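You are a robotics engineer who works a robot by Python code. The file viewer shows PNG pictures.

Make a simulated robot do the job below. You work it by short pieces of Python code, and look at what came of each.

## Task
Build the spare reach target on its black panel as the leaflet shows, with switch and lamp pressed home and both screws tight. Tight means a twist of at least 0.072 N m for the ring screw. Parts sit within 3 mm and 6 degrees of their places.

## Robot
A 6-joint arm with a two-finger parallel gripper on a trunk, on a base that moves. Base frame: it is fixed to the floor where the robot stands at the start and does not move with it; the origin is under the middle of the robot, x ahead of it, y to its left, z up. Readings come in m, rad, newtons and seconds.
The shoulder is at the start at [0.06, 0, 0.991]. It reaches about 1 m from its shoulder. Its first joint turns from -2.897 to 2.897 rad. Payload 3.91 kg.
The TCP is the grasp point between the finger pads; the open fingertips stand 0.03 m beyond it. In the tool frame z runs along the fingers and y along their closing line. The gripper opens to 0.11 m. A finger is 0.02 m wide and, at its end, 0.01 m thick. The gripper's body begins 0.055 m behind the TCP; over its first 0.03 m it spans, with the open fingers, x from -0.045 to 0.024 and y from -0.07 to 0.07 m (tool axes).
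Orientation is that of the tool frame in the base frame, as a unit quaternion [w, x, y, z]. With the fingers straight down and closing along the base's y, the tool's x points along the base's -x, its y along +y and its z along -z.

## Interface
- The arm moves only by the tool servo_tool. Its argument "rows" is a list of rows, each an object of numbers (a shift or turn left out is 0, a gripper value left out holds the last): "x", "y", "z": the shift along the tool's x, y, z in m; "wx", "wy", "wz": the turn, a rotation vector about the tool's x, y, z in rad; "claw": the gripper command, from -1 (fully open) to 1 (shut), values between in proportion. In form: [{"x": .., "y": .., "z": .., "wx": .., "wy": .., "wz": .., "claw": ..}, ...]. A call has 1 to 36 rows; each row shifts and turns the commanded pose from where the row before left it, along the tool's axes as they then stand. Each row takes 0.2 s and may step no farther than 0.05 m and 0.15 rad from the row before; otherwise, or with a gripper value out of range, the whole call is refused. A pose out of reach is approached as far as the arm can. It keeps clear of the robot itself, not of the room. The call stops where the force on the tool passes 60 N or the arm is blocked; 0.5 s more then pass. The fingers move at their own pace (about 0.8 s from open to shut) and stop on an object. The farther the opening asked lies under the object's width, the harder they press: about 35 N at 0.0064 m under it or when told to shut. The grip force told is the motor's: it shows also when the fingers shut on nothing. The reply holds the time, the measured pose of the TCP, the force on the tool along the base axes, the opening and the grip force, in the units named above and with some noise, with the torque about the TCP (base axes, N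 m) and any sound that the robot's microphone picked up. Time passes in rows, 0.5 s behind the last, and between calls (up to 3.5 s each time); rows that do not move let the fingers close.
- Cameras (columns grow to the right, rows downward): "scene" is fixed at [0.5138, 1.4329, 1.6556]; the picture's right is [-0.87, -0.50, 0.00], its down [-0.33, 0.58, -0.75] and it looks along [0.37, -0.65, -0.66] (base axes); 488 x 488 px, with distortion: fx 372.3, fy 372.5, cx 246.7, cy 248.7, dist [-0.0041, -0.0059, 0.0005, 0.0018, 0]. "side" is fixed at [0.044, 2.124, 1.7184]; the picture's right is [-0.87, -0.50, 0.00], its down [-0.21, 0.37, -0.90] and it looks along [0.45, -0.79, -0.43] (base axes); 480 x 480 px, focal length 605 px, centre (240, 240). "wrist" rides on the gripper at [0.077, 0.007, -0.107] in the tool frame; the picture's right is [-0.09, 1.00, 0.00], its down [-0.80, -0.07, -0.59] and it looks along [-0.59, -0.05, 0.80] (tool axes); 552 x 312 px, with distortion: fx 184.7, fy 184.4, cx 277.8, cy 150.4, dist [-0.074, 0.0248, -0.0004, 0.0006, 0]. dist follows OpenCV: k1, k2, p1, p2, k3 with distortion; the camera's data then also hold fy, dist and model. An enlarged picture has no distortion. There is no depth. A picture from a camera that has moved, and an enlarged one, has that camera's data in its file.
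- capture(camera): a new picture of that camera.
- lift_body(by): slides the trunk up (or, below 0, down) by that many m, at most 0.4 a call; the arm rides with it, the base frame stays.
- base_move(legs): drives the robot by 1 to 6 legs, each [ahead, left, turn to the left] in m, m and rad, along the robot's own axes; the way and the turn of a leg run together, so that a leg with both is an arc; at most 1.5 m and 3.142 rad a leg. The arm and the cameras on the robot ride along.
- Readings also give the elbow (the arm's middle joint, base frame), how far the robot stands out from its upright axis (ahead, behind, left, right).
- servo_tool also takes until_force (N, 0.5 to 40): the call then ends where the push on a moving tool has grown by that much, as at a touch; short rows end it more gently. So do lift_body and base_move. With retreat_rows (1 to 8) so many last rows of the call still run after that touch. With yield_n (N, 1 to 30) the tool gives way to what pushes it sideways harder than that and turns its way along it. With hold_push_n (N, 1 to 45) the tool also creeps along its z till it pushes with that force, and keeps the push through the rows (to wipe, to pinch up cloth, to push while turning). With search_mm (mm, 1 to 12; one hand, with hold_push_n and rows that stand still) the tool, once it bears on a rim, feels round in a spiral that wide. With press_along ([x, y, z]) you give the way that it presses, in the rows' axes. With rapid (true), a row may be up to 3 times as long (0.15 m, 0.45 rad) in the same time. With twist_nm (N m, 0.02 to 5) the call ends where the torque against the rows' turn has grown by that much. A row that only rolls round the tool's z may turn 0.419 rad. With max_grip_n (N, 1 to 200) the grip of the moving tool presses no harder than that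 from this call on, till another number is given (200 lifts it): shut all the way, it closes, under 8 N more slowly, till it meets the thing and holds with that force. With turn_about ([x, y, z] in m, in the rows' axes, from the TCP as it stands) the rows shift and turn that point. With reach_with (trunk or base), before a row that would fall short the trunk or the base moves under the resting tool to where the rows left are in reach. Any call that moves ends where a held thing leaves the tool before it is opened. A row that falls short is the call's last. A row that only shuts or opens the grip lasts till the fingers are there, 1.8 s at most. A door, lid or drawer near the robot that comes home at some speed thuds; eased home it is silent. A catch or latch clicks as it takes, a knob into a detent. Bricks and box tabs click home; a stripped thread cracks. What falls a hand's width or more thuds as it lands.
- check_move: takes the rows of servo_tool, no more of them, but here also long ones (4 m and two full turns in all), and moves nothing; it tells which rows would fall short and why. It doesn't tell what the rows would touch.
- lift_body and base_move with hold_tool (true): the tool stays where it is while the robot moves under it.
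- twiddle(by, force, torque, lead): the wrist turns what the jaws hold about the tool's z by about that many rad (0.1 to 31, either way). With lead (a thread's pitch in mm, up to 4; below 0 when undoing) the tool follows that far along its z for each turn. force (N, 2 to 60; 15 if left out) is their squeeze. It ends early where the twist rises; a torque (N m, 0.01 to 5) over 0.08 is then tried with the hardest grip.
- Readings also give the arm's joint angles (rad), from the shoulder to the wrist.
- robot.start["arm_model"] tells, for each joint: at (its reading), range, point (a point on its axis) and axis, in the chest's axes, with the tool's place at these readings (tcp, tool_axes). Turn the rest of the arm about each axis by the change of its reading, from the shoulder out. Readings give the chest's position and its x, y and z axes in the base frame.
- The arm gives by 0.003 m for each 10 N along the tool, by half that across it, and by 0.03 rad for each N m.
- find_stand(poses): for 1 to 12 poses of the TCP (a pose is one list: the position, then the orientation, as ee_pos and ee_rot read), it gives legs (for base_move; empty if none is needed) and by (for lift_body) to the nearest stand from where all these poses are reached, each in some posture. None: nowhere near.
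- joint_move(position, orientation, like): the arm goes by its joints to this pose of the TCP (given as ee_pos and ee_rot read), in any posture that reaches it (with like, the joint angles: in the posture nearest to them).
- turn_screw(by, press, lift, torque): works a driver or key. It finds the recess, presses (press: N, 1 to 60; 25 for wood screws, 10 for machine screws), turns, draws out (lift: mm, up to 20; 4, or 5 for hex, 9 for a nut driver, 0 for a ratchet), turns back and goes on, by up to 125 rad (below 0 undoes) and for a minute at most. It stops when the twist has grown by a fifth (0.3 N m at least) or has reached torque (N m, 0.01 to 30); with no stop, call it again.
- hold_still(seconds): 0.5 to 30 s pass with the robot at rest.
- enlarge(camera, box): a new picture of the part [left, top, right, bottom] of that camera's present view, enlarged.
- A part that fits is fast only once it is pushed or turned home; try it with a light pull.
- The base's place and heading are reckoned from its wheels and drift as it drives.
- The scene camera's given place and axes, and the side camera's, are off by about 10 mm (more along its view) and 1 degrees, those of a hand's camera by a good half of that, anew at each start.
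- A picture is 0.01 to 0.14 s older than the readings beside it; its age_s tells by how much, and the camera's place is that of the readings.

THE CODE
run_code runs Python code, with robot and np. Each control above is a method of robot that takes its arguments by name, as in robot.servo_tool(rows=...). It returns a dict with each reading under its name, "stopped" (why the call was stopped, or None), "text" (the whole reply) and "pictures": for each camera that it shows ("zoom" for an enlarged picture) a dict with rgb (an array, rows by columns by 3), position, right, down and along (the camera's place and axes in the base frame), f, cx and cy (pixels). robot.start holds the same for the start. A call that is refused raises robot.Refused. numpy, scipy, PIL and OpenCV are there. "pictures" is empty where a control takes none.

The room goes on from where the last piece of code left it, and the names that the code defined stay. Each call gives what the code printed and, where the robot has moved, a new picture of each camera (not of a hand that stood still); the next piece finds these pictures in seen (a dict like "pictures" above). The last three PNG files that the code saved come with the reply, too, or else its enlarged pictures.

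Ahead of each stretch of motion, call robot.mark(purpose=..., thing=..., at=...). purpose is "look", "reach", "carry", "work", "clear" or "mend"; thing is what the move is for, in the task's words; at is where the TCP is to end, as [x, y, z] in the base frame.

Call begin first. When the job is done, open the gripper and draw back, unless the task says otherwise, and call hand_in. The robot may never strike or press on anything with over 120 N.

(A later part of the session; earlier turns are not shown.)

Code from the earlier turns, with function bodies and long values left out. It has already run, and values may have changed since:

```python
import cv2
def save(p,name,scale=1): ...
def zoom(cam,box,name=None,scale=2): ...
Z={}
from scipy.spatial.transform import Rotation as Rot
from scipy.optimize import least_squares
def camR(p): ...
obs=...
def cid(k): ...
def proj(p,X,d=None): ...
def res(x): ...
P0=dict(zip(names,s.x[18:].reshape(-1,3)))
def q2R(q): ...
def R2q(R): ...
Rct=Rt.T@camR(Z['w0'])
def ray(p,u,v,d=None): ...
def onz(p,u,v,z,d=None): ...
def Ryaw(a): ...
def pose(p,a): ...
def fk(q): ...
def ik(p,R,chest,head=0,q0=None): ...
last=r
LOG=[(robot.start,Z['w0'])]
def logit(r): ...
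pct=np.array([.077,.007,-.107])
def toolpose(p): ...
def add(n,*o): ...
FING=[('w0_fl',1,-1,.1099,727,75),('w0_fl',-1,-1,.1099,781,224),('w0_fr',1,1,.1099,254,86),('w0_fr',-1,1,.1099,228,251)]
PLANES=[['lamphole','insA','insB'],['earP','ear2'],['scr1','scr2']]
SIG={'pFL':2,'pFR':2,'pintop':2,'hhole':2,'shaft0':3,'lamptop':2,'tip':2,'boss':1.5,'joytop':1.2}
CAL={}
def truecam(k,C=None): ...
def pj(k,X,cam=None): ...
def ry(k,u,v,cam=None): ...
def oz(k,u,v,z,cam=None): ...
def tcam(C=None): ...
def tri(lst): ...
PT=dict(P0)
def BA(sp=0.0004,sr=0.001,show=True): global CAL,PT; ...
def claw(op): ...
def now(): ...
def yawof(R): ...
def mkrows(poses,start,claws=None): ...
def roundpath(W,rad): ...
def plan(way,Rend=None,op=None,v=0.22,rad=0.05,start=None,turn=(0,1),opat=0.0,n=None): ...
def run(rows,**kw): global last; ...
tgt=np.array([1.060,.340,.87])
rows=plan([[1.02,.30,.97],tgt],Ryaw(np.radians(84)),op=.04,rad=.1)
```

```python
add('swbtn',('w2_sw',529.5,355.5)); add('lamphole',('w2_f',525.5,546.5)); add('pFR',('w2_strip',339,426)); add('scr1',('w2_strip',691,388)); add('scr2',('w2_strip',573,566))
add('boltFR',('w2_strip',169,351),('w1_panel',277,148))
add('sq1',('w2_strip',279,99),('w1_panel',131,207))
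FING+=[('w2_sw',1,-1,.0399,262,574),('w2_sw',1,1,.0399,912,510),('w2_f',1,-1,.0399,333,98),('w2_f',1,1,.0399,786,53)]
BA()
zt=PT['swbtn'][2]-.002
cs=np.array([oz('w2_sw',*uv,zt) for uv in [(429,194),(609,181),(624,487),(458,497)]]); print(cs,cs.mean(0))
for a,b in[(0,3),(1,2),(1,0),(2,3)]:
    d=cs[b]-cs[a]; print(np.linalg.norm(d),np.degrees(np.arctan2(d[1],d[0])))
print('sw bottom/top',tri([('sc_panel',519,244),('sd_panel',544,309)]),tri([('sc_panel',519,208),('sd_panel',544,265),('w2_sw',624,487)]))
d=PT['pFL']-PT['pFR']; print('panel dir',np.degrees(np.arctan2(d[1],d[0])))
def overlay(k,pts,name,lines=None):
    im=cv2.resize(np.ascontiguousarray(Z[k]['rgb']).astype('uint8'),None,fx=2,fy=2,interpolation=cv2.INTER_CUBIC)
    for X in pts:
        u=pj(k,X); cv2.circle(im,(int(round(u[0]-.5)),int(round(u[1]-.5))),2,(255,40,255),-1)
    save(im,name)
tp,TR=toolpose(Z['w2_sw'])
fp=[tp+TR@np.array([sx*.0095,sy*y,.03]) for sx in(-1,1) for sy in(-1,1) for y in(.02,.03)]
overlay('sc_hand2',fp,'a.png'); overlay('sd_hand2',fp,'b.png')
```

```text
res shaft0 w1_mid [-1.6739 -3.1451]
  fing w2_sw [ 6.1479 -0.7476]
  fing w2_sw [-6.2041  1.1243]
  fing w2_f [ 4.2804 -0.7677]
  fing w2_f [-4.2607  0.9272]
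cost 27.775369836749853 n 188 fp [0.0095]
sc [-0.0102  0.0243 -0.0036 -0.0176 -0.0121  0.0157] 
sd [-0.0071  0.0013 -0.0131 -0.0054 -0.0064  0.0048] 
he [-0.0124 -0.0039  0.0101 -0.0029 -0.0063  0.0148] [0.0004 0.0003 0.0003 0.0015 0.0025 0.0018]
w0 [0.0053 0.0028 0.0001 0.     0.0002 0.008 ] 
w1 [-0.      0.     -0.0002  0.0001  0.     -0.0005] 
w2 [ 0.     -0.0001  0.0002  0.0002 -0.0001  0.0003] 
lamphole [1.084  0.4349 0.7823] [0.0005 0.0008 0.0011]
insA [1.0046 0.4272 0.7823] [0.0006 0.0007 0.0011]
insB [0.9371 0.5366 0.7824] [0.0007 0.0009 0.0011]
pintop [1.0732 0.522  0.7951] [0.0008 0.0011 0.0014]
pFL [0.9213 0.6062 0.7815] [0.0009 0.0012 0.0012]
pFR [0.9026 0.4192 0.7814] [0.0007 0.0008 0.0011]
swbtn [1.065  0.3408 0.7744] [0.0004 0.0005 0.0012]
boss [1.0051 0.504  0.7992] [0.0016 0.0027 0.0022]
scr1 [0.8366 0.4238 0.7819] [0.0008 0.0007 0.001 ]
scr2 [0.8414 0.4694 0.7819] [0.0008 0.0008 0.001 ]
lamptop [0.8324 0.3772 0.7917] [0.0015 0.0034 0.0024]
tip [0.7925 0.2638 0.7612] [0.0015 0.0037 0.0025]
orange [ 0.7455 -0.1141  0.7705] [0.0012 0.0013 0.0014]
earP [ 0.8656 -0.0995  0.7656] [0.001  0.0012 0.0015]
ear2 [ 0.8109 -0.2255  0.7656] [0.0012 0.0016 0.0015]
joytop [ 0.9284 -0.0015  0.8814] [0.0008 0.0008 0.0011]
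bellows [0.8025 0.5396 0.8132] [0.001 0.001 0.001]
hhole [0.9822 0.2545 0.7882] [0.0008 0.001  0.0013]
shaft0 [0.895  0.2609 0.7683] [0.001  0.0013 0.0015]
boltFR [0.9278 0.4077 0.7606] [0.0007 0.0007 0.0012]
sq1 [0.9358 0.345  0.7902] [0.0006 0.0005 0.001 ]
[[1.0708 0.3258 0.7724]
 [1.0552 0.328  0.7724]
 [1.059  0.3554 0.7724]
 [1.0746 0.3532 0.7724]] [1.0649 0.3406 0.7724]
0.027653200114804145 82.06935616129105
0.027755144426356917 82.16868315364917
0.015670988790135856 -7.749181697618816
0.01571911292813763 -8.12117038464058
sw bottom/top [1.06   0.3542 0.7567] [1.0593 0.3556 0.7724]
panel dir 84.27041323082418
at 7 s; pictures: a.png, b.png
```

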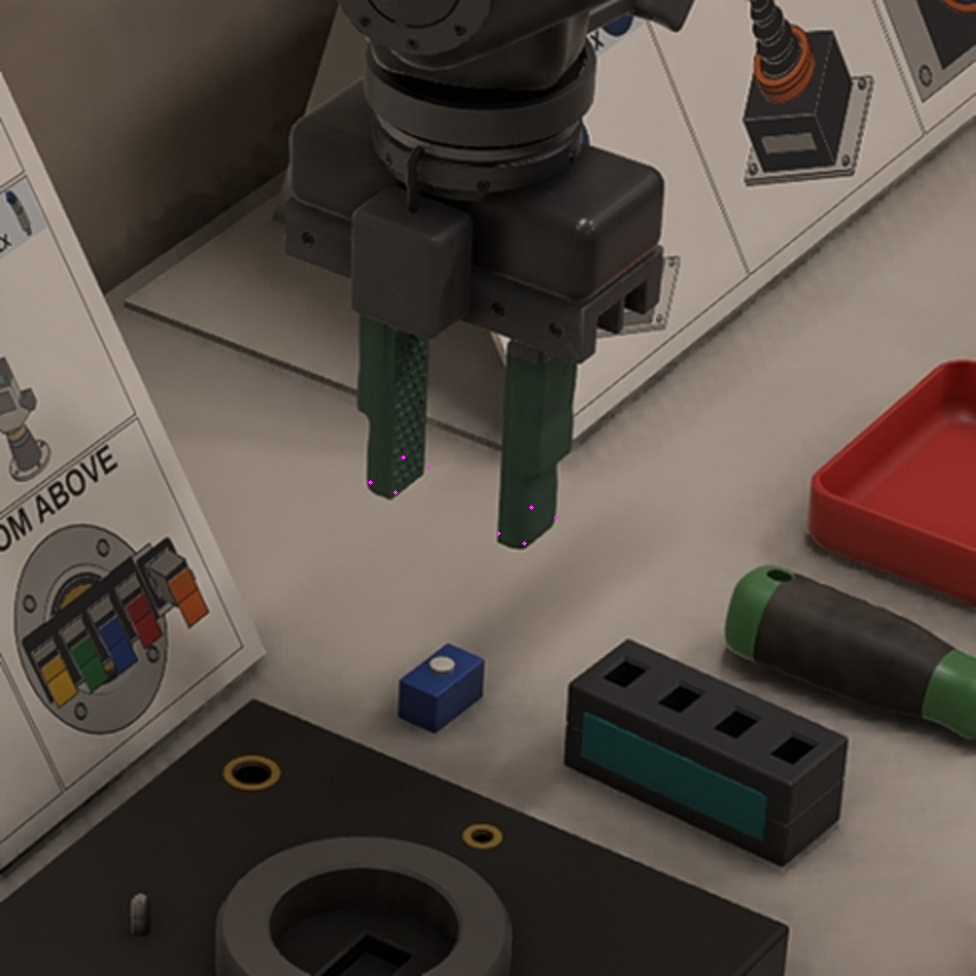

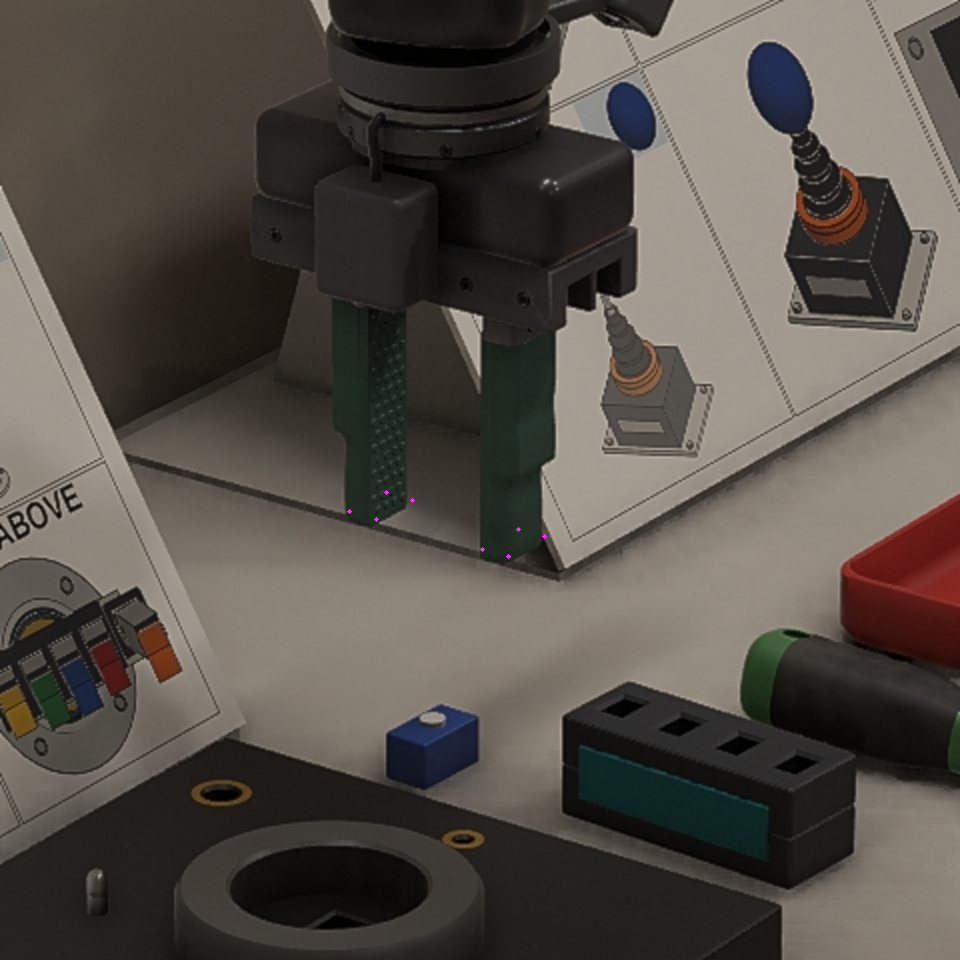

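```python
FX=[]  # fingertip corners in fixed cameras: (key, wrist view key, sx, sy, opening, u, v)
FP=np.array([.01,.0005])
def BA(sp=0.0004,sr=0.001,show=True):
    global CAL,PT,FP
    nm=[n for n in obs if len(obs[n])>1]
    views=sorted({k.split('_')[0] for n in nm for k,_,_ in obs[n] if k[0]=='w'})
    blocks=['sc','sd','he']+views; nb=len(blocks)*6
    keys={k for n in nm for k,_,_ in obs[n]}
    rep={k.split('_')[0]:k for k in keys}
    def un(x): return {b:x[6*i:6*i+6] for i,b in enumerate(blocks)},x[nb:nb+2],dict(zip(nm,x[nb+2:].reshape(-1,3)))
    def rs(x,verbose=False):
        C,fp,P=un(x); cams={v:truecam(k,C) for v,k in rep.items()}; r=[]
        for n in nm:
            for k,u,v in obs[n]:
                e=pj(k,P[n],cams[k.split('_')[0]])-[u,v]; r+=list(e/(1.2*SIG.get(n,1)))
                if verbose and np.abs(e).max()>3: print('  res',n,k,e)
        tc=tcam(C)
        for k,sx,sy,op,u,v in FING:
            e=pj(k,[sx*fp[0],sy*(op/2+fp[1]),.03],tc)-[u,v]; r+=list(e/1.5)
            if verbose and np.abs(e).max()>2: print('  fing',k,e)
        for k,kw,sx,sy,op,u,v in FX:
            tp,TR=tpose(kw,C); e=pj(k,tp+TR@np.array([sx*fp[0],sy*(op/2+fp[1]),.03]),cams[k[:2]])-[u,v]; r+=list(e/2)
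            if verbose: print('  fx',k,e)
        r.append((fp[0]-.01)/.0007); r.append((fp[1]-.0005)/.001)
        for b in blocks:
            s={'sc':[.015]*3+[.015]*3,'sd':[.015]*3+[.015]*3,'he':[.01]*3+[.01]*3,'w0':[.01,.01,.001,.001,.001,.015]}.get(b,[sp]*3+[sr]*3)
            r+=list(C[b]/s)
        for pl in PLANES:
            zs=np.array([P[n][2] for n in pl if n in P]); r+=list((zs-zs.mean())/.0001)
        return np.array(r)
    x0=np.r_[np.concatenate([CAL.get(b,np.zeros(6)) for b in blocks]),FP,np.concatenate([PT[n] if n in PT else tri(obs[n]) for n in nm])]
    s=least_squares(rs,x0,loss='soft_l1',f_scale=2,x_scale=0.001,max_nfev=25); rs(s.x,True)
    CAL,FP,PT=un(s.x)
    cov=np.linalg.inv(s.jac.T@s.jac); sd_=np.sqrt(np.diag(cov))
    print('cost',s.cost,'n',len(s.fun),'fp',FP)
    for i,b in enumerate(blocks): print(b,CAL[b],sd_[6*i:6*i+6] if b=='he' else '')
    for i,n in enumerate(nm):
        if show is True or n in show: print(n,PT[n],sd_[nb+2+3*i:nb+5+3*i])
def tpose(k,C=None):
    C=C or CAL; tp,TR=toolpose(Z[k]); v=k.split('_')[0]
    if v in C: e=C[v]; tp=tp+e[:3]; TR=Rot.from_rotvec(e[3:]).as_matrix()@TR
    return tp,TR
KEY=['lamphole','insA','insB','pintop','swbtn','boss','scr1','scr2','earP','ear2','lamptop']
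BA(show=KEY)
def crop(k,box,name=None,pts=(),s=4,gain=1.0,cam=None):
    im=cv2.resize(np.ascontiguousarray(Z[k]['rgb']).astype('uint8'),None,fx=2*s,fy=2*s,interpolation=cv2.INTER_CUBIC)
    im=(255*np.clip(im/255.*gain,0,1)**.8).astype('uint8')
    for X in pts:
        u=pj(k,X,cam)*s; cv2.circle(im,(int(round(u[0]-.5)),int(round(u[1]-.5))),2,(255,40,255),-1)
    im=im[box[1]*s:box[3]*s,box[0]*s:box[2]*s]
    if name: save(im,name)
    return im
tp,TR=tpose('w2_sw')
fp=[tp+TR@np.array([sx*FP[0],sy*(.02+FP[1]),.03]) for sx in(-1,1) for sy in(-1,1)]
save(np.vstack([crop('sc_hand2',[340,440,580,560],None,fp,gain=1.5),crop('sd_hand2',[330,460,570,580],None,fp,gain=1.5)]),'a.png')
```

```text
res shaft0 w1_mid [-1.7186 -3.2525]
cost 15.72963127513704 n 189 fp [0.0096 0.0007]
sc [-0.012   0.0268 -0.0008 -0.018  -0.0126  0.0156] 
sd [-0.0101  0.0052 -0.0114 -0.006  -0.0069  0.0049] 
he [-0.0112 -0.0037  0.008  -0.0016 -0.0072  0.0154] [0.0004 0.0002 0.0004 0.0014 0.0025 0.0013]
w0 [0.0047 0.0026 0.0001 0.     0.0002 0.0079] 
w1 [ 0.0001 -0.0001 -0.0002  0.     -0.0001 -0.0005] 
w2 [-0.0001  0.0001  0.0001  0.0002  0.      0.0001] 
lamphole [1.084  0.4346 0.7838] [0.0005 0.0009 0.0012]
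insA [1.0043 0.4269 0.7838] [0.0006 0.0008 0.0012]
insB [0.9367 0.5364 0.7838] [0.0007 0.001  0.0012]
pintop [1.0731 0.5219 0.7966] [0.0008 0.0012 0.0015]
swbtn [1.0649 0.3402 0.7759] [0.0005 0.0005 0.0014]
boss [1.0048 0.5038 0.8006] [0.0016 0.0027 0.0022]
scr1 [0.8359 0.4235 0.7833] [0.0009 0.0007 0.0011]
scr2 [0.8407 0.4692 0.7833] [0.0009 0.0009 0.0011]
lamptop [0.8317 0.3768 0.7931] [0.0015 0.0034 0.0024]
earP [ 0.8648 -0.1002  0.7677] [0.001  0.0012 0.0016]
ear2 [ 0.81   -0.2264  0.7677] [0.0011 0.0016 0.0016]
at 7 s; pictures: a.png
```

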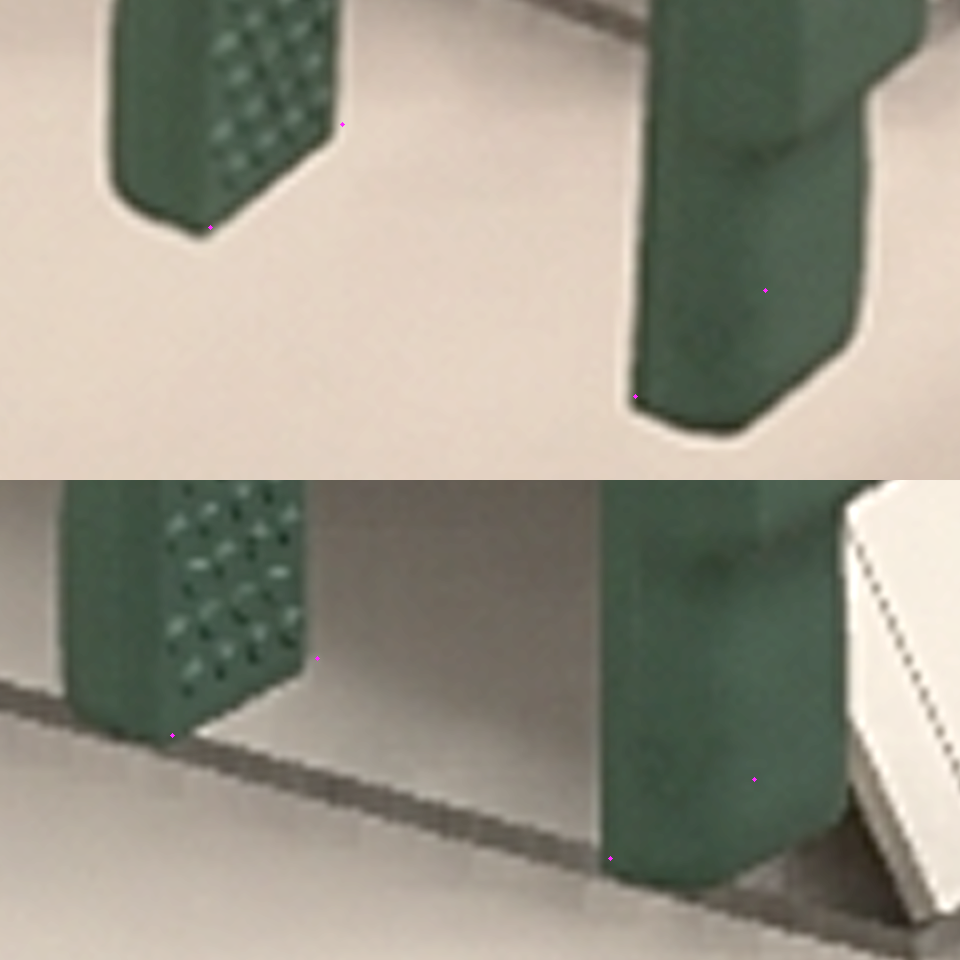

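```python
FX+=[('sc_hand2','w2_sw',-1,-1,.0399,390.5,500.2),('sc_hand2','w2_sw',1,-1,.0399,423.7,474.2),('sc_hand2','w2_sw',-1,1,.0399,497.7,542),('sd_hand2','w2_sw',1,-1,.0399,406.2,508.2),('sd_hand2','w2_sw',-1,1,.0399,480,558.2)]
BA(show=KEY)
crop('w1_panel',[420,270,660,460],'a.png',gain=3.5)
save(np.vstack([crop('sc_panel',[330,370,570,510],gain=3.5),crop('sd_panel',[330,350,570,460],gain=3.5)]),'b.png')
```

```text
res shaft0 w1_mid [-1.6596 -3.0782]
  fx sc_hand2 [ 0.4108 -0.14  ]
  fx sc_hand2 [0.2421 0.05  ]
  fx sc_hand2 [-0.389   0.0209]
  fx sd_hand2 [ 1.108  -0.1715]
  fx sd_hand2 [ 0.6314 -0.2078]
cost 16.64400186936443 n 199 fp [0.0096 0.0008]
sc [-0.0117  0.0235 -0.0039 -0.0185 -0.0147  0.015 ] 
sd [-0.0072  0.0001 -0.0153 -0.0062 -0.0088  0.004 ] 
he [-0.0111 -0.0037  0.008  -0.0022 -0.0081  0.0154] [0.0003 0.0002 0.0004 0.0013 0.0022 0.0013]
w0 [ 0.0056  0.0031 -0.0002 -0.0001  0.0002  0.0077] 
w1 [ 0.0001 -0.0002 -0.0001 -0.0001 -0.0002 -0.0006] 
w2 [-0.0001  0.0002  0.0002  0.0002  0.0003  0.0001] 
lamphole [1.0837 0.4338 0.7849] [0.0005 0.0006 0.0006]
insA [1.0042 0.4264 0.785 ] [0.0005 0.0006 0.0006]
insB [0.9369 0.5357 0.7849] [0.0006 0.0007 0.0006]
pintop [1.0727 0.5211 0.7979] [0.0008 0.0009 0.0009]
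swbtn [1.0647 0.3398 0.7772] [0.0004 0.0004 0.0006]
boss [1.0047 0.5031 0.8018] [0.0016 0.0026 0.0019]
scr1 [0.8364 0.4232 0.7842] [0.0007 0.0006 0.0006]
scr2 [0.8411 0.4688 0.7842] [0.0007 0.0007 0.0007]
lamptop [0.8321 0.3766 0.794 ] [0.0015 0.0034 0.0023]
earP [ 0.865  -0.0997  0.7684] [0.0009 0.0011 0.0014]
ear2 [ 0.8103 -0.2256  0.7684] [0.001  0.0014 0.0014]
at 7 s; pictures: a.png, b.png
```

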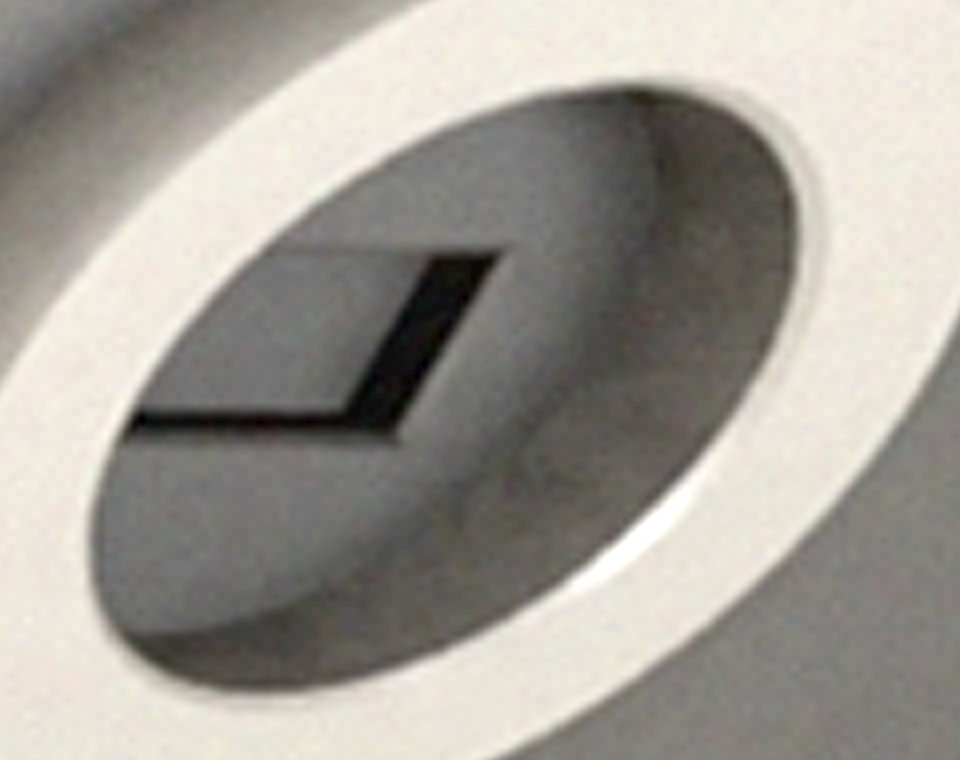

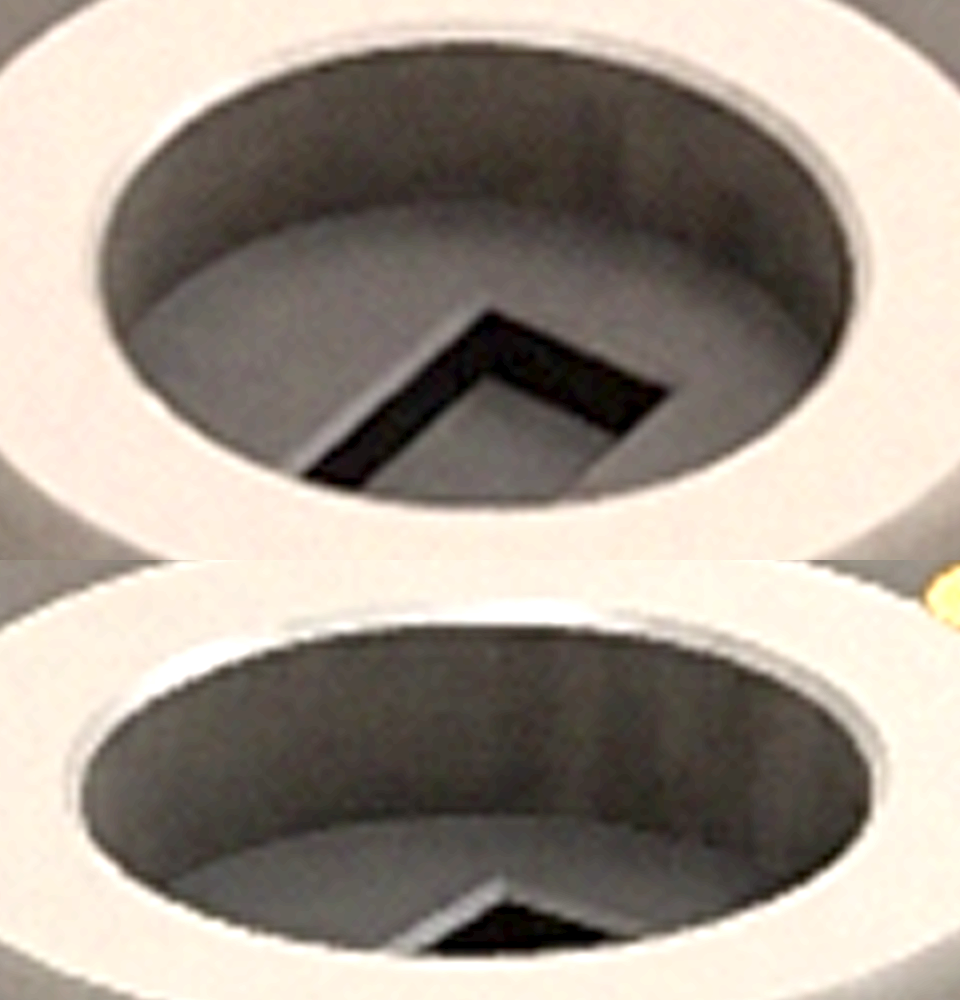

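```python
zt=PT['swbtn'][2]-.0017
cs=np.array([oz('w2_sw',*uv,zt) for uv in [(429,194),(609,181),(624,487),(458,497)]]); c=cs.mean(0); print(c,np.linalg.norm(cs[0]-cs[3]),np.linalg.norm(cs[0]-cs[1]))
tgt=np.array([c[0],c[1],zt-.0063+.03])
robot.mark(purpose='reach',thing='switch',at=tgt.tolist())
rows=plan([tgt+[0,0,.03],tgt],Ryaw(np.radians(82.1)),op=.028,v=.12,rad=.02,turn=(0,.7))
rows+=[dict(),dict(claw=1.0)]
run(rows)
Z['w3_sw']=zoom('wrist',[232,90,324,142],'a.png'); zoom('scene',[232,170,312,250],'b.png');
```

```text
[1.0645 0.3396 0.7755] 0.027550219628943044 0.015601293476908824
t: 8.8 | ee_pos: [1.0653, 0.3393, 0.7997] | ee_rot: [-0.001, -0.658, 0.753, 0.001] | ft_force: [-0.2, 0.2, -0.1] | mean force: [-0.16, -0.13, 0.21] | ft_torque: [0.01, -0.03, -0.01] | opening: 0.0148 | grasp_force: 35.0 | joint angles: [-0.251, 1.014, 0.0, 1.204, 0.0, 0.925, -1.178] | joints allow a turn about the tool's z of: [4.189, -1.745]
  cam-based [1.0654 0.3392 0.7969] yaw 82.21 z [-0.0039 -0.0016 -1.    ]
at 9 s; pictures: scene, wrist, side, a.png, b.png
```

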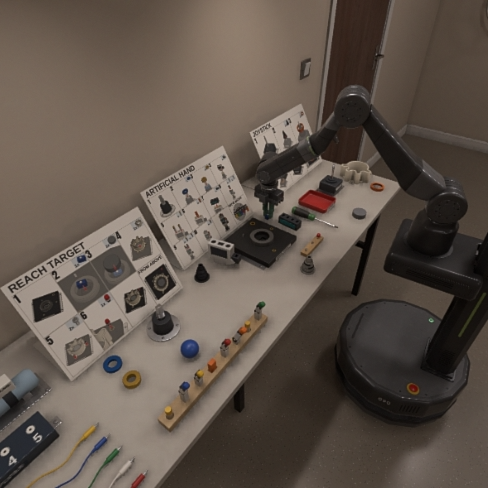

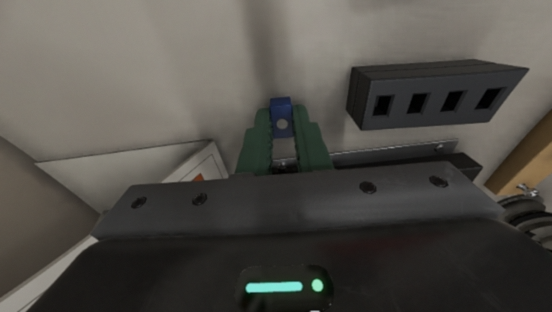

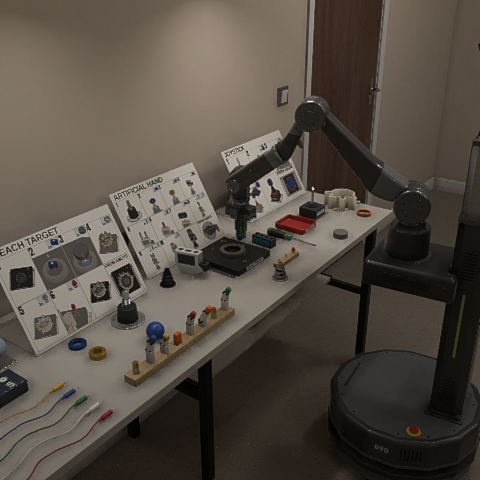

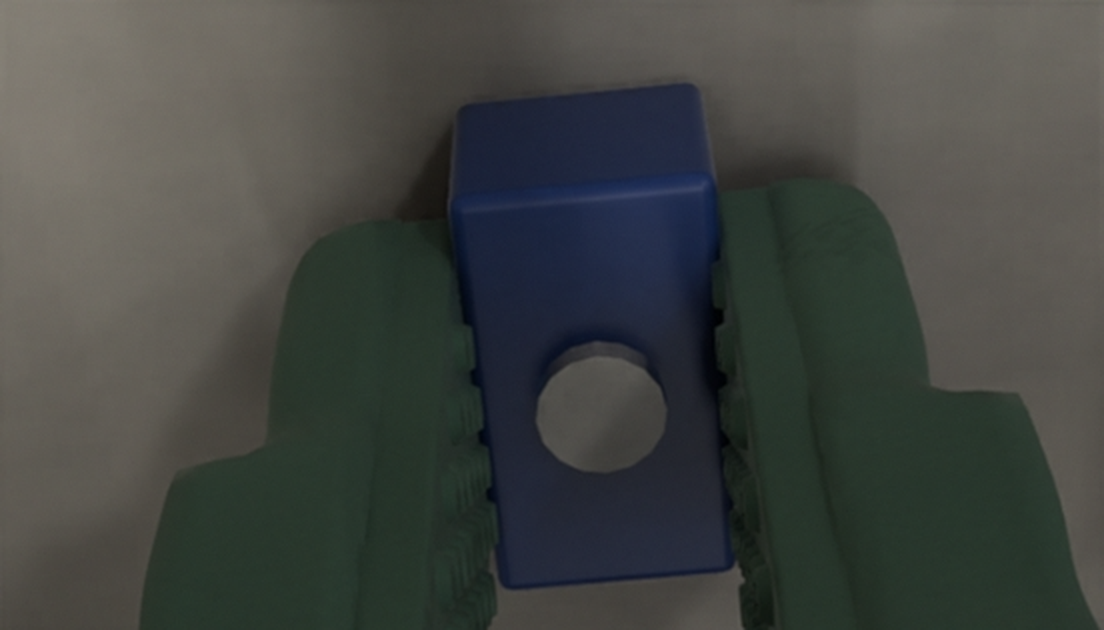

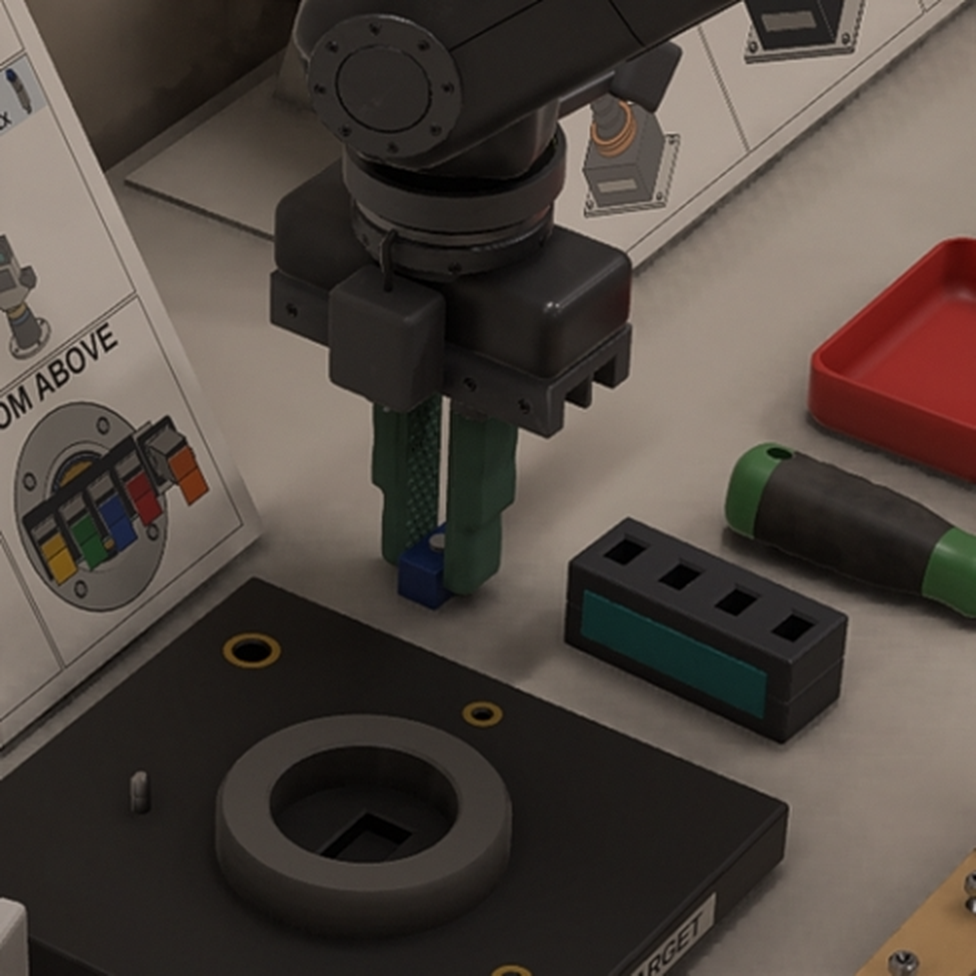

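```python
def fitbox(k,top,bot,Wd=.0158):
    tc=tcam()
    def f(x):
        R=Rot.from_rotvec([0,x[6],x[5]]).as_matrix(); L,H=x[3],x[4]
        P=[[L/2,-Wd/2,0],[L/2,Wd/2,0],[-L/2,Wd/2,0],[-L/2,-Wd/2,0],[L/2,-Wd/2,H],[L/2,Wd/2,H]]
        P=np.array(P)[:len(top+bot)]@R.T+x[:3]
        return np.r_[(pj(k,P,tc)-np.array(top+bot)).ravel(),x[6]/.005]
    s=least_squares(f,[0,0,.024,.028,.016,0,0],x_scale=.001); return s.x,s.fun
print(fitbox('w3_sw',[(449,196),(715,173),(736,571),(500,590)],[(457,106),(697,83)]))
def fkpose(r):
    p,R=fk(r['joint angles']); A=np.array(r['chest axes']).T; return np.array(r['chest position'])+A@p,A@R
for r,w in LOG: print(np.array(r['ee_pos']),toolpose(w)[0],fkpose(r)[0],r['chest position'],r['chest axes'][0],r['joint angles'])
# circle fit of the bore in three views
def circ_res(k,pts,c,rad):
    return [np.linalg.norm(oz(k,u,v,c[2])[:2]-c[:2])-rad for u,v in pts]
A_=[(420+u/4,270+v/4) for u,v in [(91,560),(130,645),(280,691),(500,630),(680,480),(797,240),(640,87),(400,150),(200,320)]]
B_=[(330+u/4,370+v/4) for u,v in [(103,270),(480,43),(853,280),(480,507),(200,440),(760,440)]]
C_=[(330+u/4,350+(v-560)/4) for u,v in [(82,795),(480,625),(873,795),(480,958)]]
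s=least_squares(lambda x:np.r_[circ_res('w1_panel',A_,x[:3],x[3]),circ_res('sc_panel',B_,x[:3],x[3]),circ_res('sd_panel',C_,x[:3],x[3])],[1.004,.5,.8,.028]); print(s.x)
bc=s.x
p0,Ra=now()
tgt=np.array([bc[0],bc[1],.865])
robot.mark(purpose='carry',thing='switch',at=[float(bc[0]),float(bc[1]),.817])
rows=plan([p0+[0,0,.07],tgt+[0,-.02,.005],tgt],Ryaw(np.radians(84.3)),v=.2,rad=.04)
run(rows)
Z['w4_sw']=zoom('wrist',[215,60,345,134],'a.png'); Z['w4_all']=zoom('wrist',[150,0,420,154],'b.png'); Z['sc_hand4']=zoom('scene',[222,190,302,270],'c.png'); Z['sd_hand4']=zoom('side',[195,200,275,280])
```

```text
(array([-0.0007, -0.    ,  0.0244,  0.0281,  0.0146,  0.0062, -0.0025]), array([-0.0567,  0.903 , -1.4732, -0.5134, -0.9558, -0.1369,  0.4871,  0.127 , -0.3291, -0.2222,  2.4494, -0.187 , -0.4998]))
[ 0.4959 -0.1063  1.0701] [ 0.4954 -0.1082  1.0689] [ 0.4941 -0.1074  1.0701] [0.0003, -0.0004, 0.9915] [1.0, 0.0, -0.0008] [0.096, 0.363, 0.0, 1.454, 0.0, 1.325, -0.096]
[0.9082 0.1445 1.0678] [0.9074 0.1454 1.0691] [0.9086 0.1454 1.0693] [0.4131, 0.2483, 0.991] [1.0, 0.0084, -0.0009] [0.096, 0.365, 0.0, 1.452, 0.0, 1.325, -0.096]
[1.0598 0.3415 0.8717] [1.0598 0.3401 0.8707] [1.0597 0.3388 0.8737] [0.4139, 0.2483, 0.9924] [1.0, 0.0084, -0.0016] [-0.253, 0.888, 0.0, 1.206, 0.002, 1.042, -1.208]
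[1.0653 0.3393 0.7997] [1.0654 0.3392 0.7969] [1.0653 0.3387 0.7995] [0.4141, 0.2483, 0.9924] [1.0, 0.0084, -0.0018] [-0.251, 1.014, 0.0, 1.204, 0.0, 0.925, -1.178]
[1.0054 0.5028 0.8006 0.0285]
t: 11.0 | ee_pos: [1.0059, 0.5026, 0.8677] | ee_rot: [0.003, -0.672, 0.741, 0.0] | ft_force: [-0.7, -0.7, -0.3] | ft_torque: [0.0, -0.03, -0.01] | opening: 0.0148 | grasp_force: 35.5 | joint angles: [-0.545, 0.888, 0.0, 1.22, 0.002, 1.026, -0.918] | joints allow a turn about the tool's z of: [3.84, -2.094]
  cam-based [1.0054 0.5033 0.8659] yaw 84.13 z [ 0.0031  0.0018 -1.    ]
at 11 s; pictures: scene, wrist, side, a.png, b.png, c.png
```

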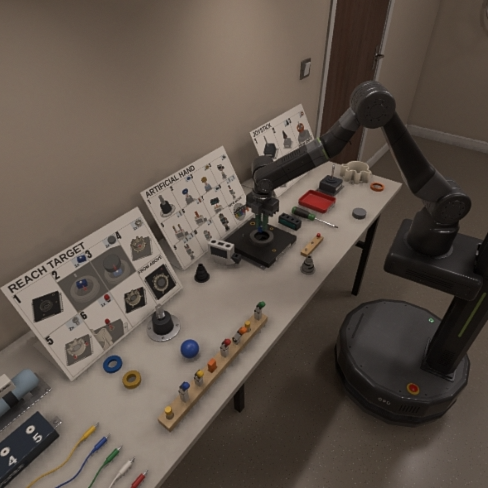

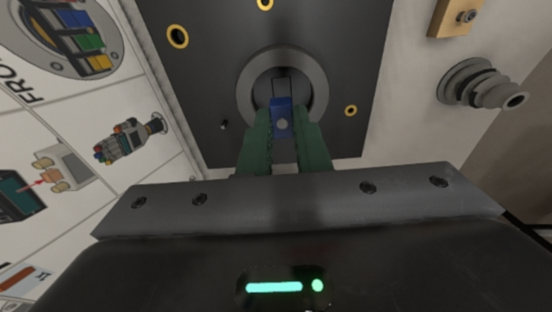

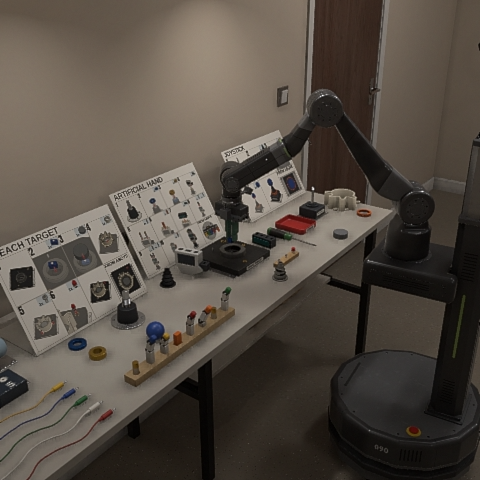

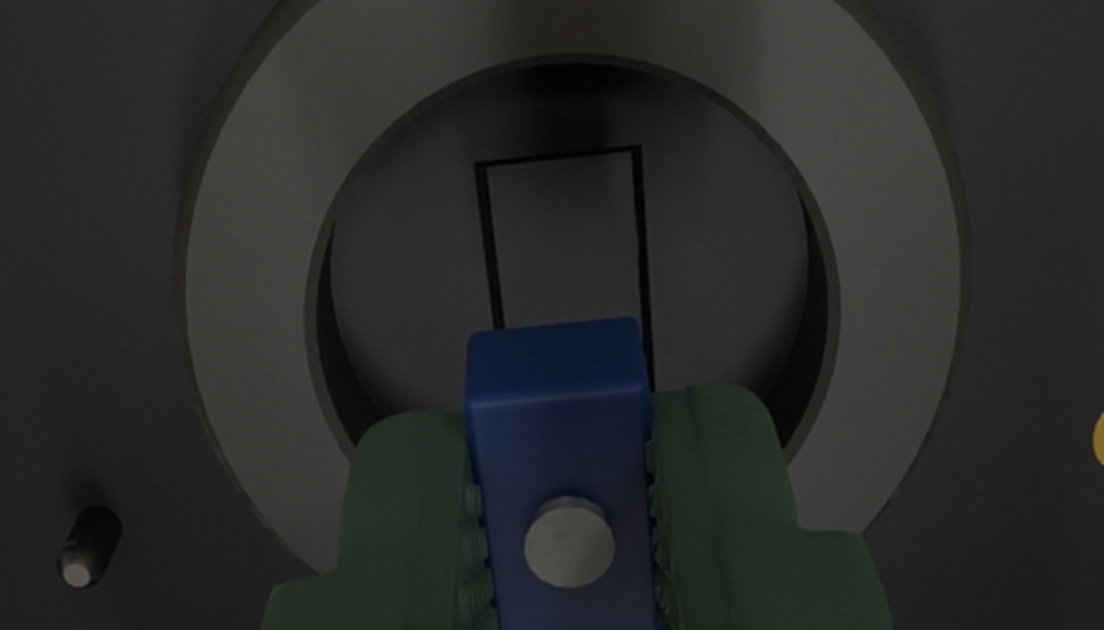

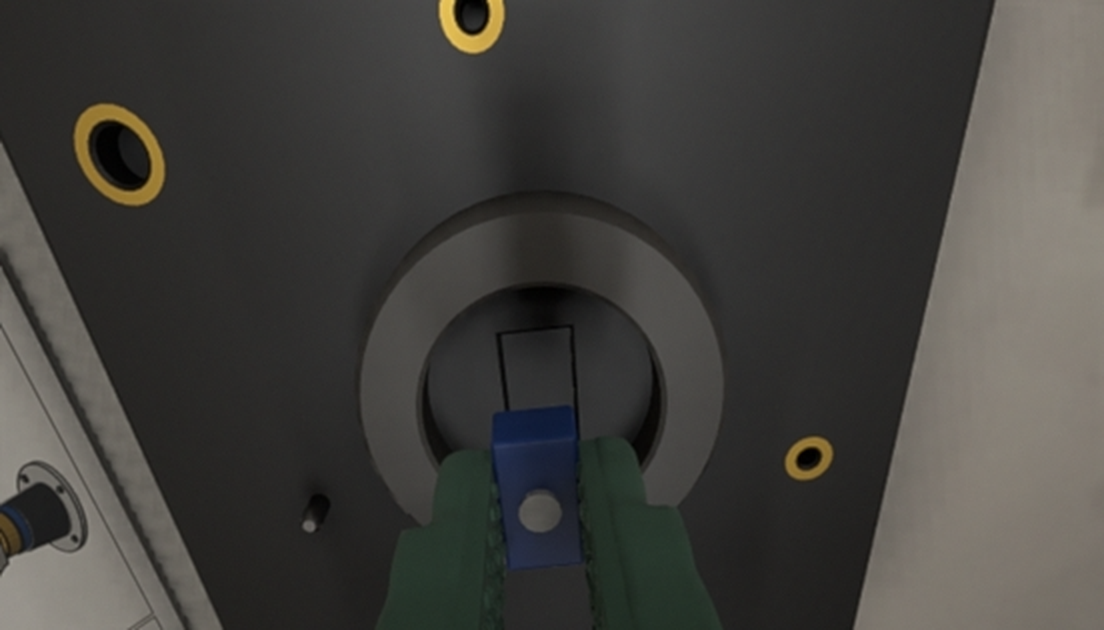

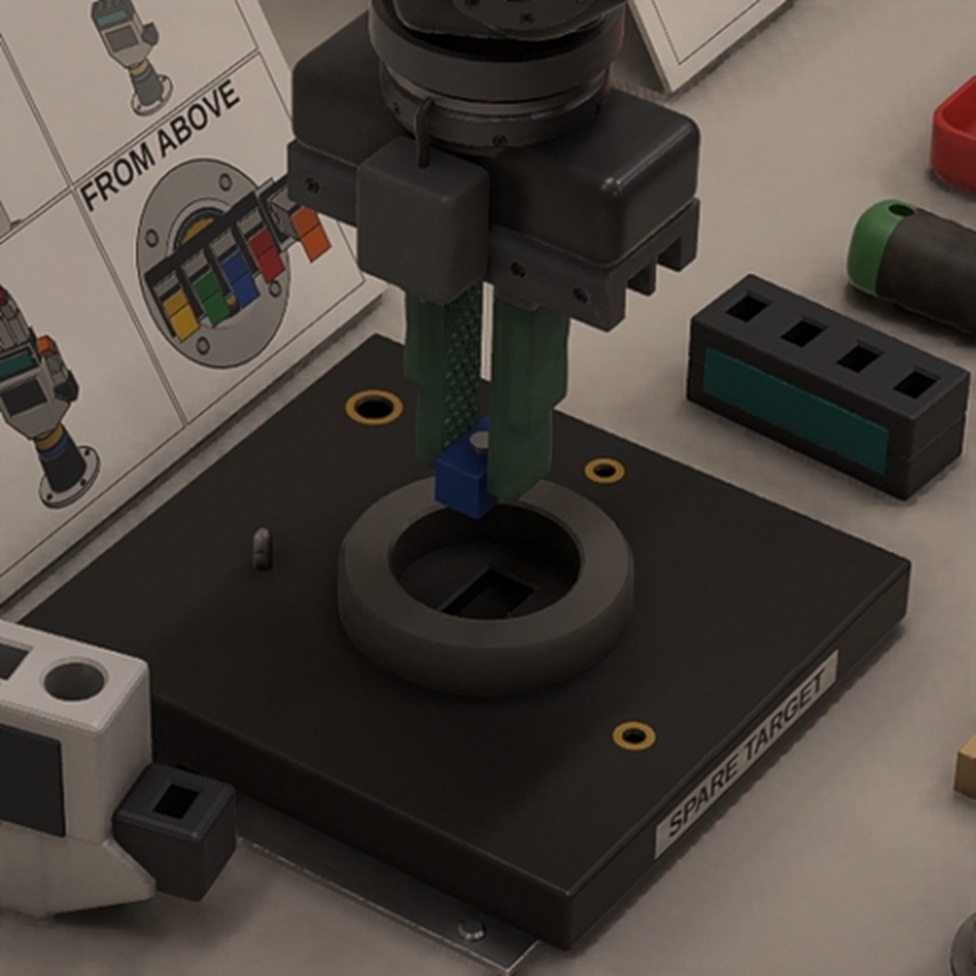

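```python
from scipy.ndimage import map_coordinates, gaussian_filter
def samp(img,uv): return map_coordinates(img,[uv[...,1]/2-.5,uv[...,0]/2-.5],order=1,mode='constant',cval=np.nan)
def fitcirc(k,c,rad,chan='gold',sign=-1,span=.0025,angs=None,cam=None,it=2):
    rgb=Z[k]['rgb'].astype(float)
    img={'gold':rgb[...,0]*1.0+rgb[...,1]*.5-rgb[...,2]*.5,'lum':rgb.mean(2),'red':rgb[...,0]-rgb[...,1]}[chan]; img=gaussian_filter(img,.6)
    c=np.array(c,float); a=np.radians(np.arange(0,360,4) if angs is None else np.array(angs))
    for _ in range(it):
        rr=rad+np.linspace(-span,span,101)
        X=c+np.stack([np.cos(a)[:,None]*rr,np.sin(a)[:,None]*rr,0*a[:,None]*rr],-1)
        V=samp(img,pj(k,X,cam)); ok=~np.isnan(V).any(1); V=np.nan_to_num(V)
        G=sign*np.gradient(gaussian_filter(V,(0,3)),axis=1); j=G.argmax(1)
        E=X[np.arange(len(a)),j][ok][:,:2]
        s=least_squares(lambda x:np.linalg.norm(E-x[:2],axis=1)-x[2],[c[0],c[1],rad],loss='cauchy',f_scale=.0002,x_scale=.001)
        c[:2]=s.x[:2]; rad=s.x[2]; span=span*.6
    return c,rad,float(np.median(np.abs(s.fun))),int(ok.sum())
GR={'lamphole':.0085,'insA':.006,'insB':.006}
def addgold(n,k,uv=None,**kw):
    c=PT[n] if uv is None else oz(k,*uv,PT[n][2])
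    c,r,e,m=fitcirc(k,c,GR[n],**kw); u=pj(k,c); obs[n]=[o for o in obs[n] if o[0]!=k]+[(k,float(u[0]),float(u[1]))]; print(n,k,u,'r %.4f e %.5f n %d'%(r,e,m))
for n in GR:
    for k,u,v in list(obs[n]): addgold(n,k,(u,v))
addgold('lamphole','w4_all',(119,155)); addgold('insA','w4_all',(472,14)); addgold('insB','w4_all',(809,458))
obs['pintop']=[('w4_sw',76,574),('sc_panel',227,406),('sd_panel',216,390),('w1_panel',492,524)]
add('pkA',('w4_sw',474,162),('sc_panel',330+492/4,370+310/4),('sd_panel',330+505/4,350+(895-560)/4)); add('pkB',('w4_sw',641,144.5),('sc_panel',330+673/4,370+393/4))
BA(.0008,.0025,KEY+['pkA','pkB'])
tp,TR=tpose('w4_sw'); print(tp,yawof(TR),TR[:,2])
zp=(PT['pkA'][2]+PT['pkB'][2])/2
a,b,c2,d=[oz('w4_sw',*uv,zp) for uv in [(474,162),(641,144.5),(655,388),(493,329)]]; print(a,b,c2,d,np.linalg.norm(a-b),np.degrees(np.arctan2(*(d-a)[1::-1])),np.degrees(np.arctan2(*(c2-b)[1::-1])))
for z in(.7995,.8005,.8015): print(fitcirc('w4_sw',[1.0054,.5028,z],.0285,'lum',1,.001,angs=range(150,390,3)))
print([oz('w1_panel',420+u/4,270+v/4,zp) for u,v in[(503,250),(396,432)]])
```

```text
lamphole sc_panel [337.261  285.0641] r 0.0091 e 0.00009 n 90
lamphole sd_panel [341.4979 313.0331] r 0.0092 e 0.00012 n 90
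lamphole w2_f [525.4398 547.4753] r 0.0091 e 0.00004 n 90
insA sc_panel [567.7386 348.4283] r 0.0063 e 0.00007 n 90
insA sd_panel [583.484  359.1117] r 0.0063 e 0.00014 n 90
insA w1_panel [293.9266 373.0221] r 0.0063 e 0.00014 n 90
insB sc_panel [597.1625 613.9357] r 0.0063 e 0.00007 n 90
insB sd_panel [599.0078 554.5543] r 0.0063 e 0.00013 n 90
insB w0_b [563.6221 433.7097] r 0.0065 e 0.00037 n 90
insB w1_panel [692.5553 149.2648] r 0.0063 e 0.00011 n 90
lamphole w4_all [119.8785 156.5056] r 0.0091 e 0.00004 n 90
insA w4_all [471.82    12.1967] r 0.0062 e 0.00004 n 51
insB w4_all [808.8164 458.9565] r 0.0062 e 0.00006 n 90
  res pkB sc_panel [4.0168 0.336 ]
  fx sc_hand2 [ 0.1653 -0.0814]
  fx sc_hand2 [-0.0899  0.1023]
  fx sc_hand2 [-0.6138  0.2479]
  fx sd_hand2 [ 1.0293 -0.5598]
  fx sd_hand2 [ 0.5992 -0.4563]
cost 24.85856572935824 n 223 fp [0.0096 0.0008]
sc [-0.0109  0.023   0.0004 -0.0166 -0.0121  0.0152] 
sd [-0.0085  0.0007 -0.0097 -0.005  -0.0064  0.0047] 
he [-0.0115 -0.0039  0.0077 -0.0027 -0.0043  0.0146] [0.0004 0.0003 0.0004 0.0016 0.0026 0.0014]
w0 [0.0063 0.0032 0.0001 0.     0.0001 0.0069] 
w1 [ 0.0001 -0.0003 -0.0007 -0.0002 -0.0003 -0.0017] 
w2 [-0.0006  0.0002  0.0001  0.0009  0.0013  0.0009] 
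w4 [ 0.0005  0.      0.0005  0.0001 -0.0003 -0.0004] 
lamphole [1.0829 0.4338 0.7847] [0.0007 0.0006 0.0007]
insA [1.0034 0.4261 0.7848] [0.0006 0.0006 0.0008]
insB [0.9362 0.5354 0.7847] [0.0007 0.0008 0.0008]
pintop [1.0718 0.5207 0.7978] [0.0007 0.0008 0.0009]
swbtn [1.064  0.3397 0.7769] [0.0006 0.0006 0.0007]
boss [1.0044 0.5025 0.8014] [0.0016 0.0026 0.002 ]
scr1 [0.8356 0.4227 0.7843] [0.0008 0.0008 0.0008]
scr2 [0.8404 0.4682 0.7843] [0.0008 0.0008 0.0008]
lamptop [0.8313 0.3759 0.794 ] [0.0015 0.0034 0.0024]
earP [ 0.864  -0.0993  0.7685] [0.0012 0.0014 0.0015]
ear2 [ 0.8092 -0.2251  0.7685] [0.0014 0.0018 0.0015]
pkA [1.0125 0.4859 0.783 ] [0.0006 0.0007 0.0008]
pkB [0.9934 0.4879 0.7831] [0.0006 0.0007 0.0009]
[1.0058 0.5033 0.8664] 84.10771747511714 [ 0.0034  0.0019 -1.    ]
[1.0126 0.4859 0.783 ] [0.9934 0.4879 0.783 ] [0.9964 0.5174 0.783 ] [1.0148 0.5057 0.783 ] 0.01933100251397827 83.69075147123543 84.14178572848566
(array([1.0046, 0.5024, 0.7995]), np.float64(0.028716286329390987), 6.079163794151313e-05, 80)
(array([1.0045, 0.502 , 0.8005]), np.float64(0.028545244940682786), 6.345397854483695e-05, 80)
(array([1.0053, 0.5021, 0.8015]), np.float64(0.029047988644665883), 0.0001388012245397783, 80)
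[array([0.9974, 0.5178, 0.783 ]), array([1.0149, 0.5161, 0.783 ])]
at 11 s; pictures: none, as the robot has not moved
```

```python
obs.pop('pkA'); obs.pop('pkB')
CEN=np.array([1.0045,.5020,.7847]); ZP=.7847
GR={'lamphole':.0091,'insA':.00625,'insB':.00625}
def locate(k,use=('lamphole','insA','insB'),extra=(),sr=.002):
    """hand pose from the panel's landmarks in one hand picture"""
    v=k.split('_')[0]; CAL[v]=np.zeros(6); O=list(extra)
    for n in use:
        kk=k
        if isinstance(n,tuple): n,kk=n
        c,r,e,m=fitcirc(kk,PT[n],GR[n],span=.003,it=3)
        if m>35 and e<.00015 and abs(r-GR[n])<.0004: O.append((kk,PT[n],pj(kk,c)))
        else: print('skip',n,r,e,m)
    def f(x):
        C=dict(CAL); C[v]=x
        return np.r_[np.concatenate([(pj(kk,X,truecam(kk,C))-u)/.7 for kk,X,u in O]),x[:3]/.001,x[3:]/sr]
    s=least_squares(f,np.zeros(6),x_scale=.001); CAL[v]=s.x; tp,TR=tpose(k)
    print('located',tp,'yaw %.2f'%yawof(TR),TR[:,2],'tip',tp+TR[:,2]*.03,'res',s.fun[:-6]); return tp,TR
tp,TR=locate('w4_all')
tgt=np.array([1.0044,.5013,.8265])
rows=plan([tgt+[0,0,.015],tgt],Ryaw(np.radians(84.1)),v=.08,rad=.01,start=(tp,TR))
run(rows)
Z['w5_all']=zoom('wrist',[120,0,400,160],'a.png'); Z['w5_sw']=zoom('wrist',[232,80,324,132],'b.png'); Z['sc_hand5']=zoom('scene',[222,190,302,270],'c.png')
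tp,TR=locate('w5_all'); print('switch bottom',tp+TR@np.array([-.0007,0,.039]))
```

```text
located [1.0059 0.5033 0.8665] yaw 84.12 [ 0.0029  0.0019 -1.    ] tip [1.006  0.5033 0.8365] res [ 0.1283  0.0697 -0.1467 -0.262  -0.0536  0.3637]
t: 12.2 | ee_pos: [1.003, 0.5006, 0.8261] | ee_rot: [0.0, -0.671, 0.742, 0.001] | ft_force: [-0.4, 0.6, 0.2] | ft_torque: [0.02, 0.0, 0.02] | opening: 0.0148 | grasp_force: 35.1 | joint angles: [-0.543, 0.946, 0.0, 1.244, 0.002, 0.946, -0.92] | joints allow a turn about the tool's z of: [3.84, -2.094]
  cam-based [1.0046 0.5009 0.8263] yaw 84.17 z [ 0.001   0.0018 -1.    ]
located [1.0037 0.5008 0.8264] yaw 84.13 [ 0.0007  0.0019 -1.    ] tip [1.0037 0.5008 0.7964] res [ 0.0639  0.0439  0.1023 -0.1787 -0.0934  0.1917]
switch bottom [1.0038 0.5016 0.7874]
at 12 s; pictures: scene, wrist, side, a.png, b.png, c.png
```

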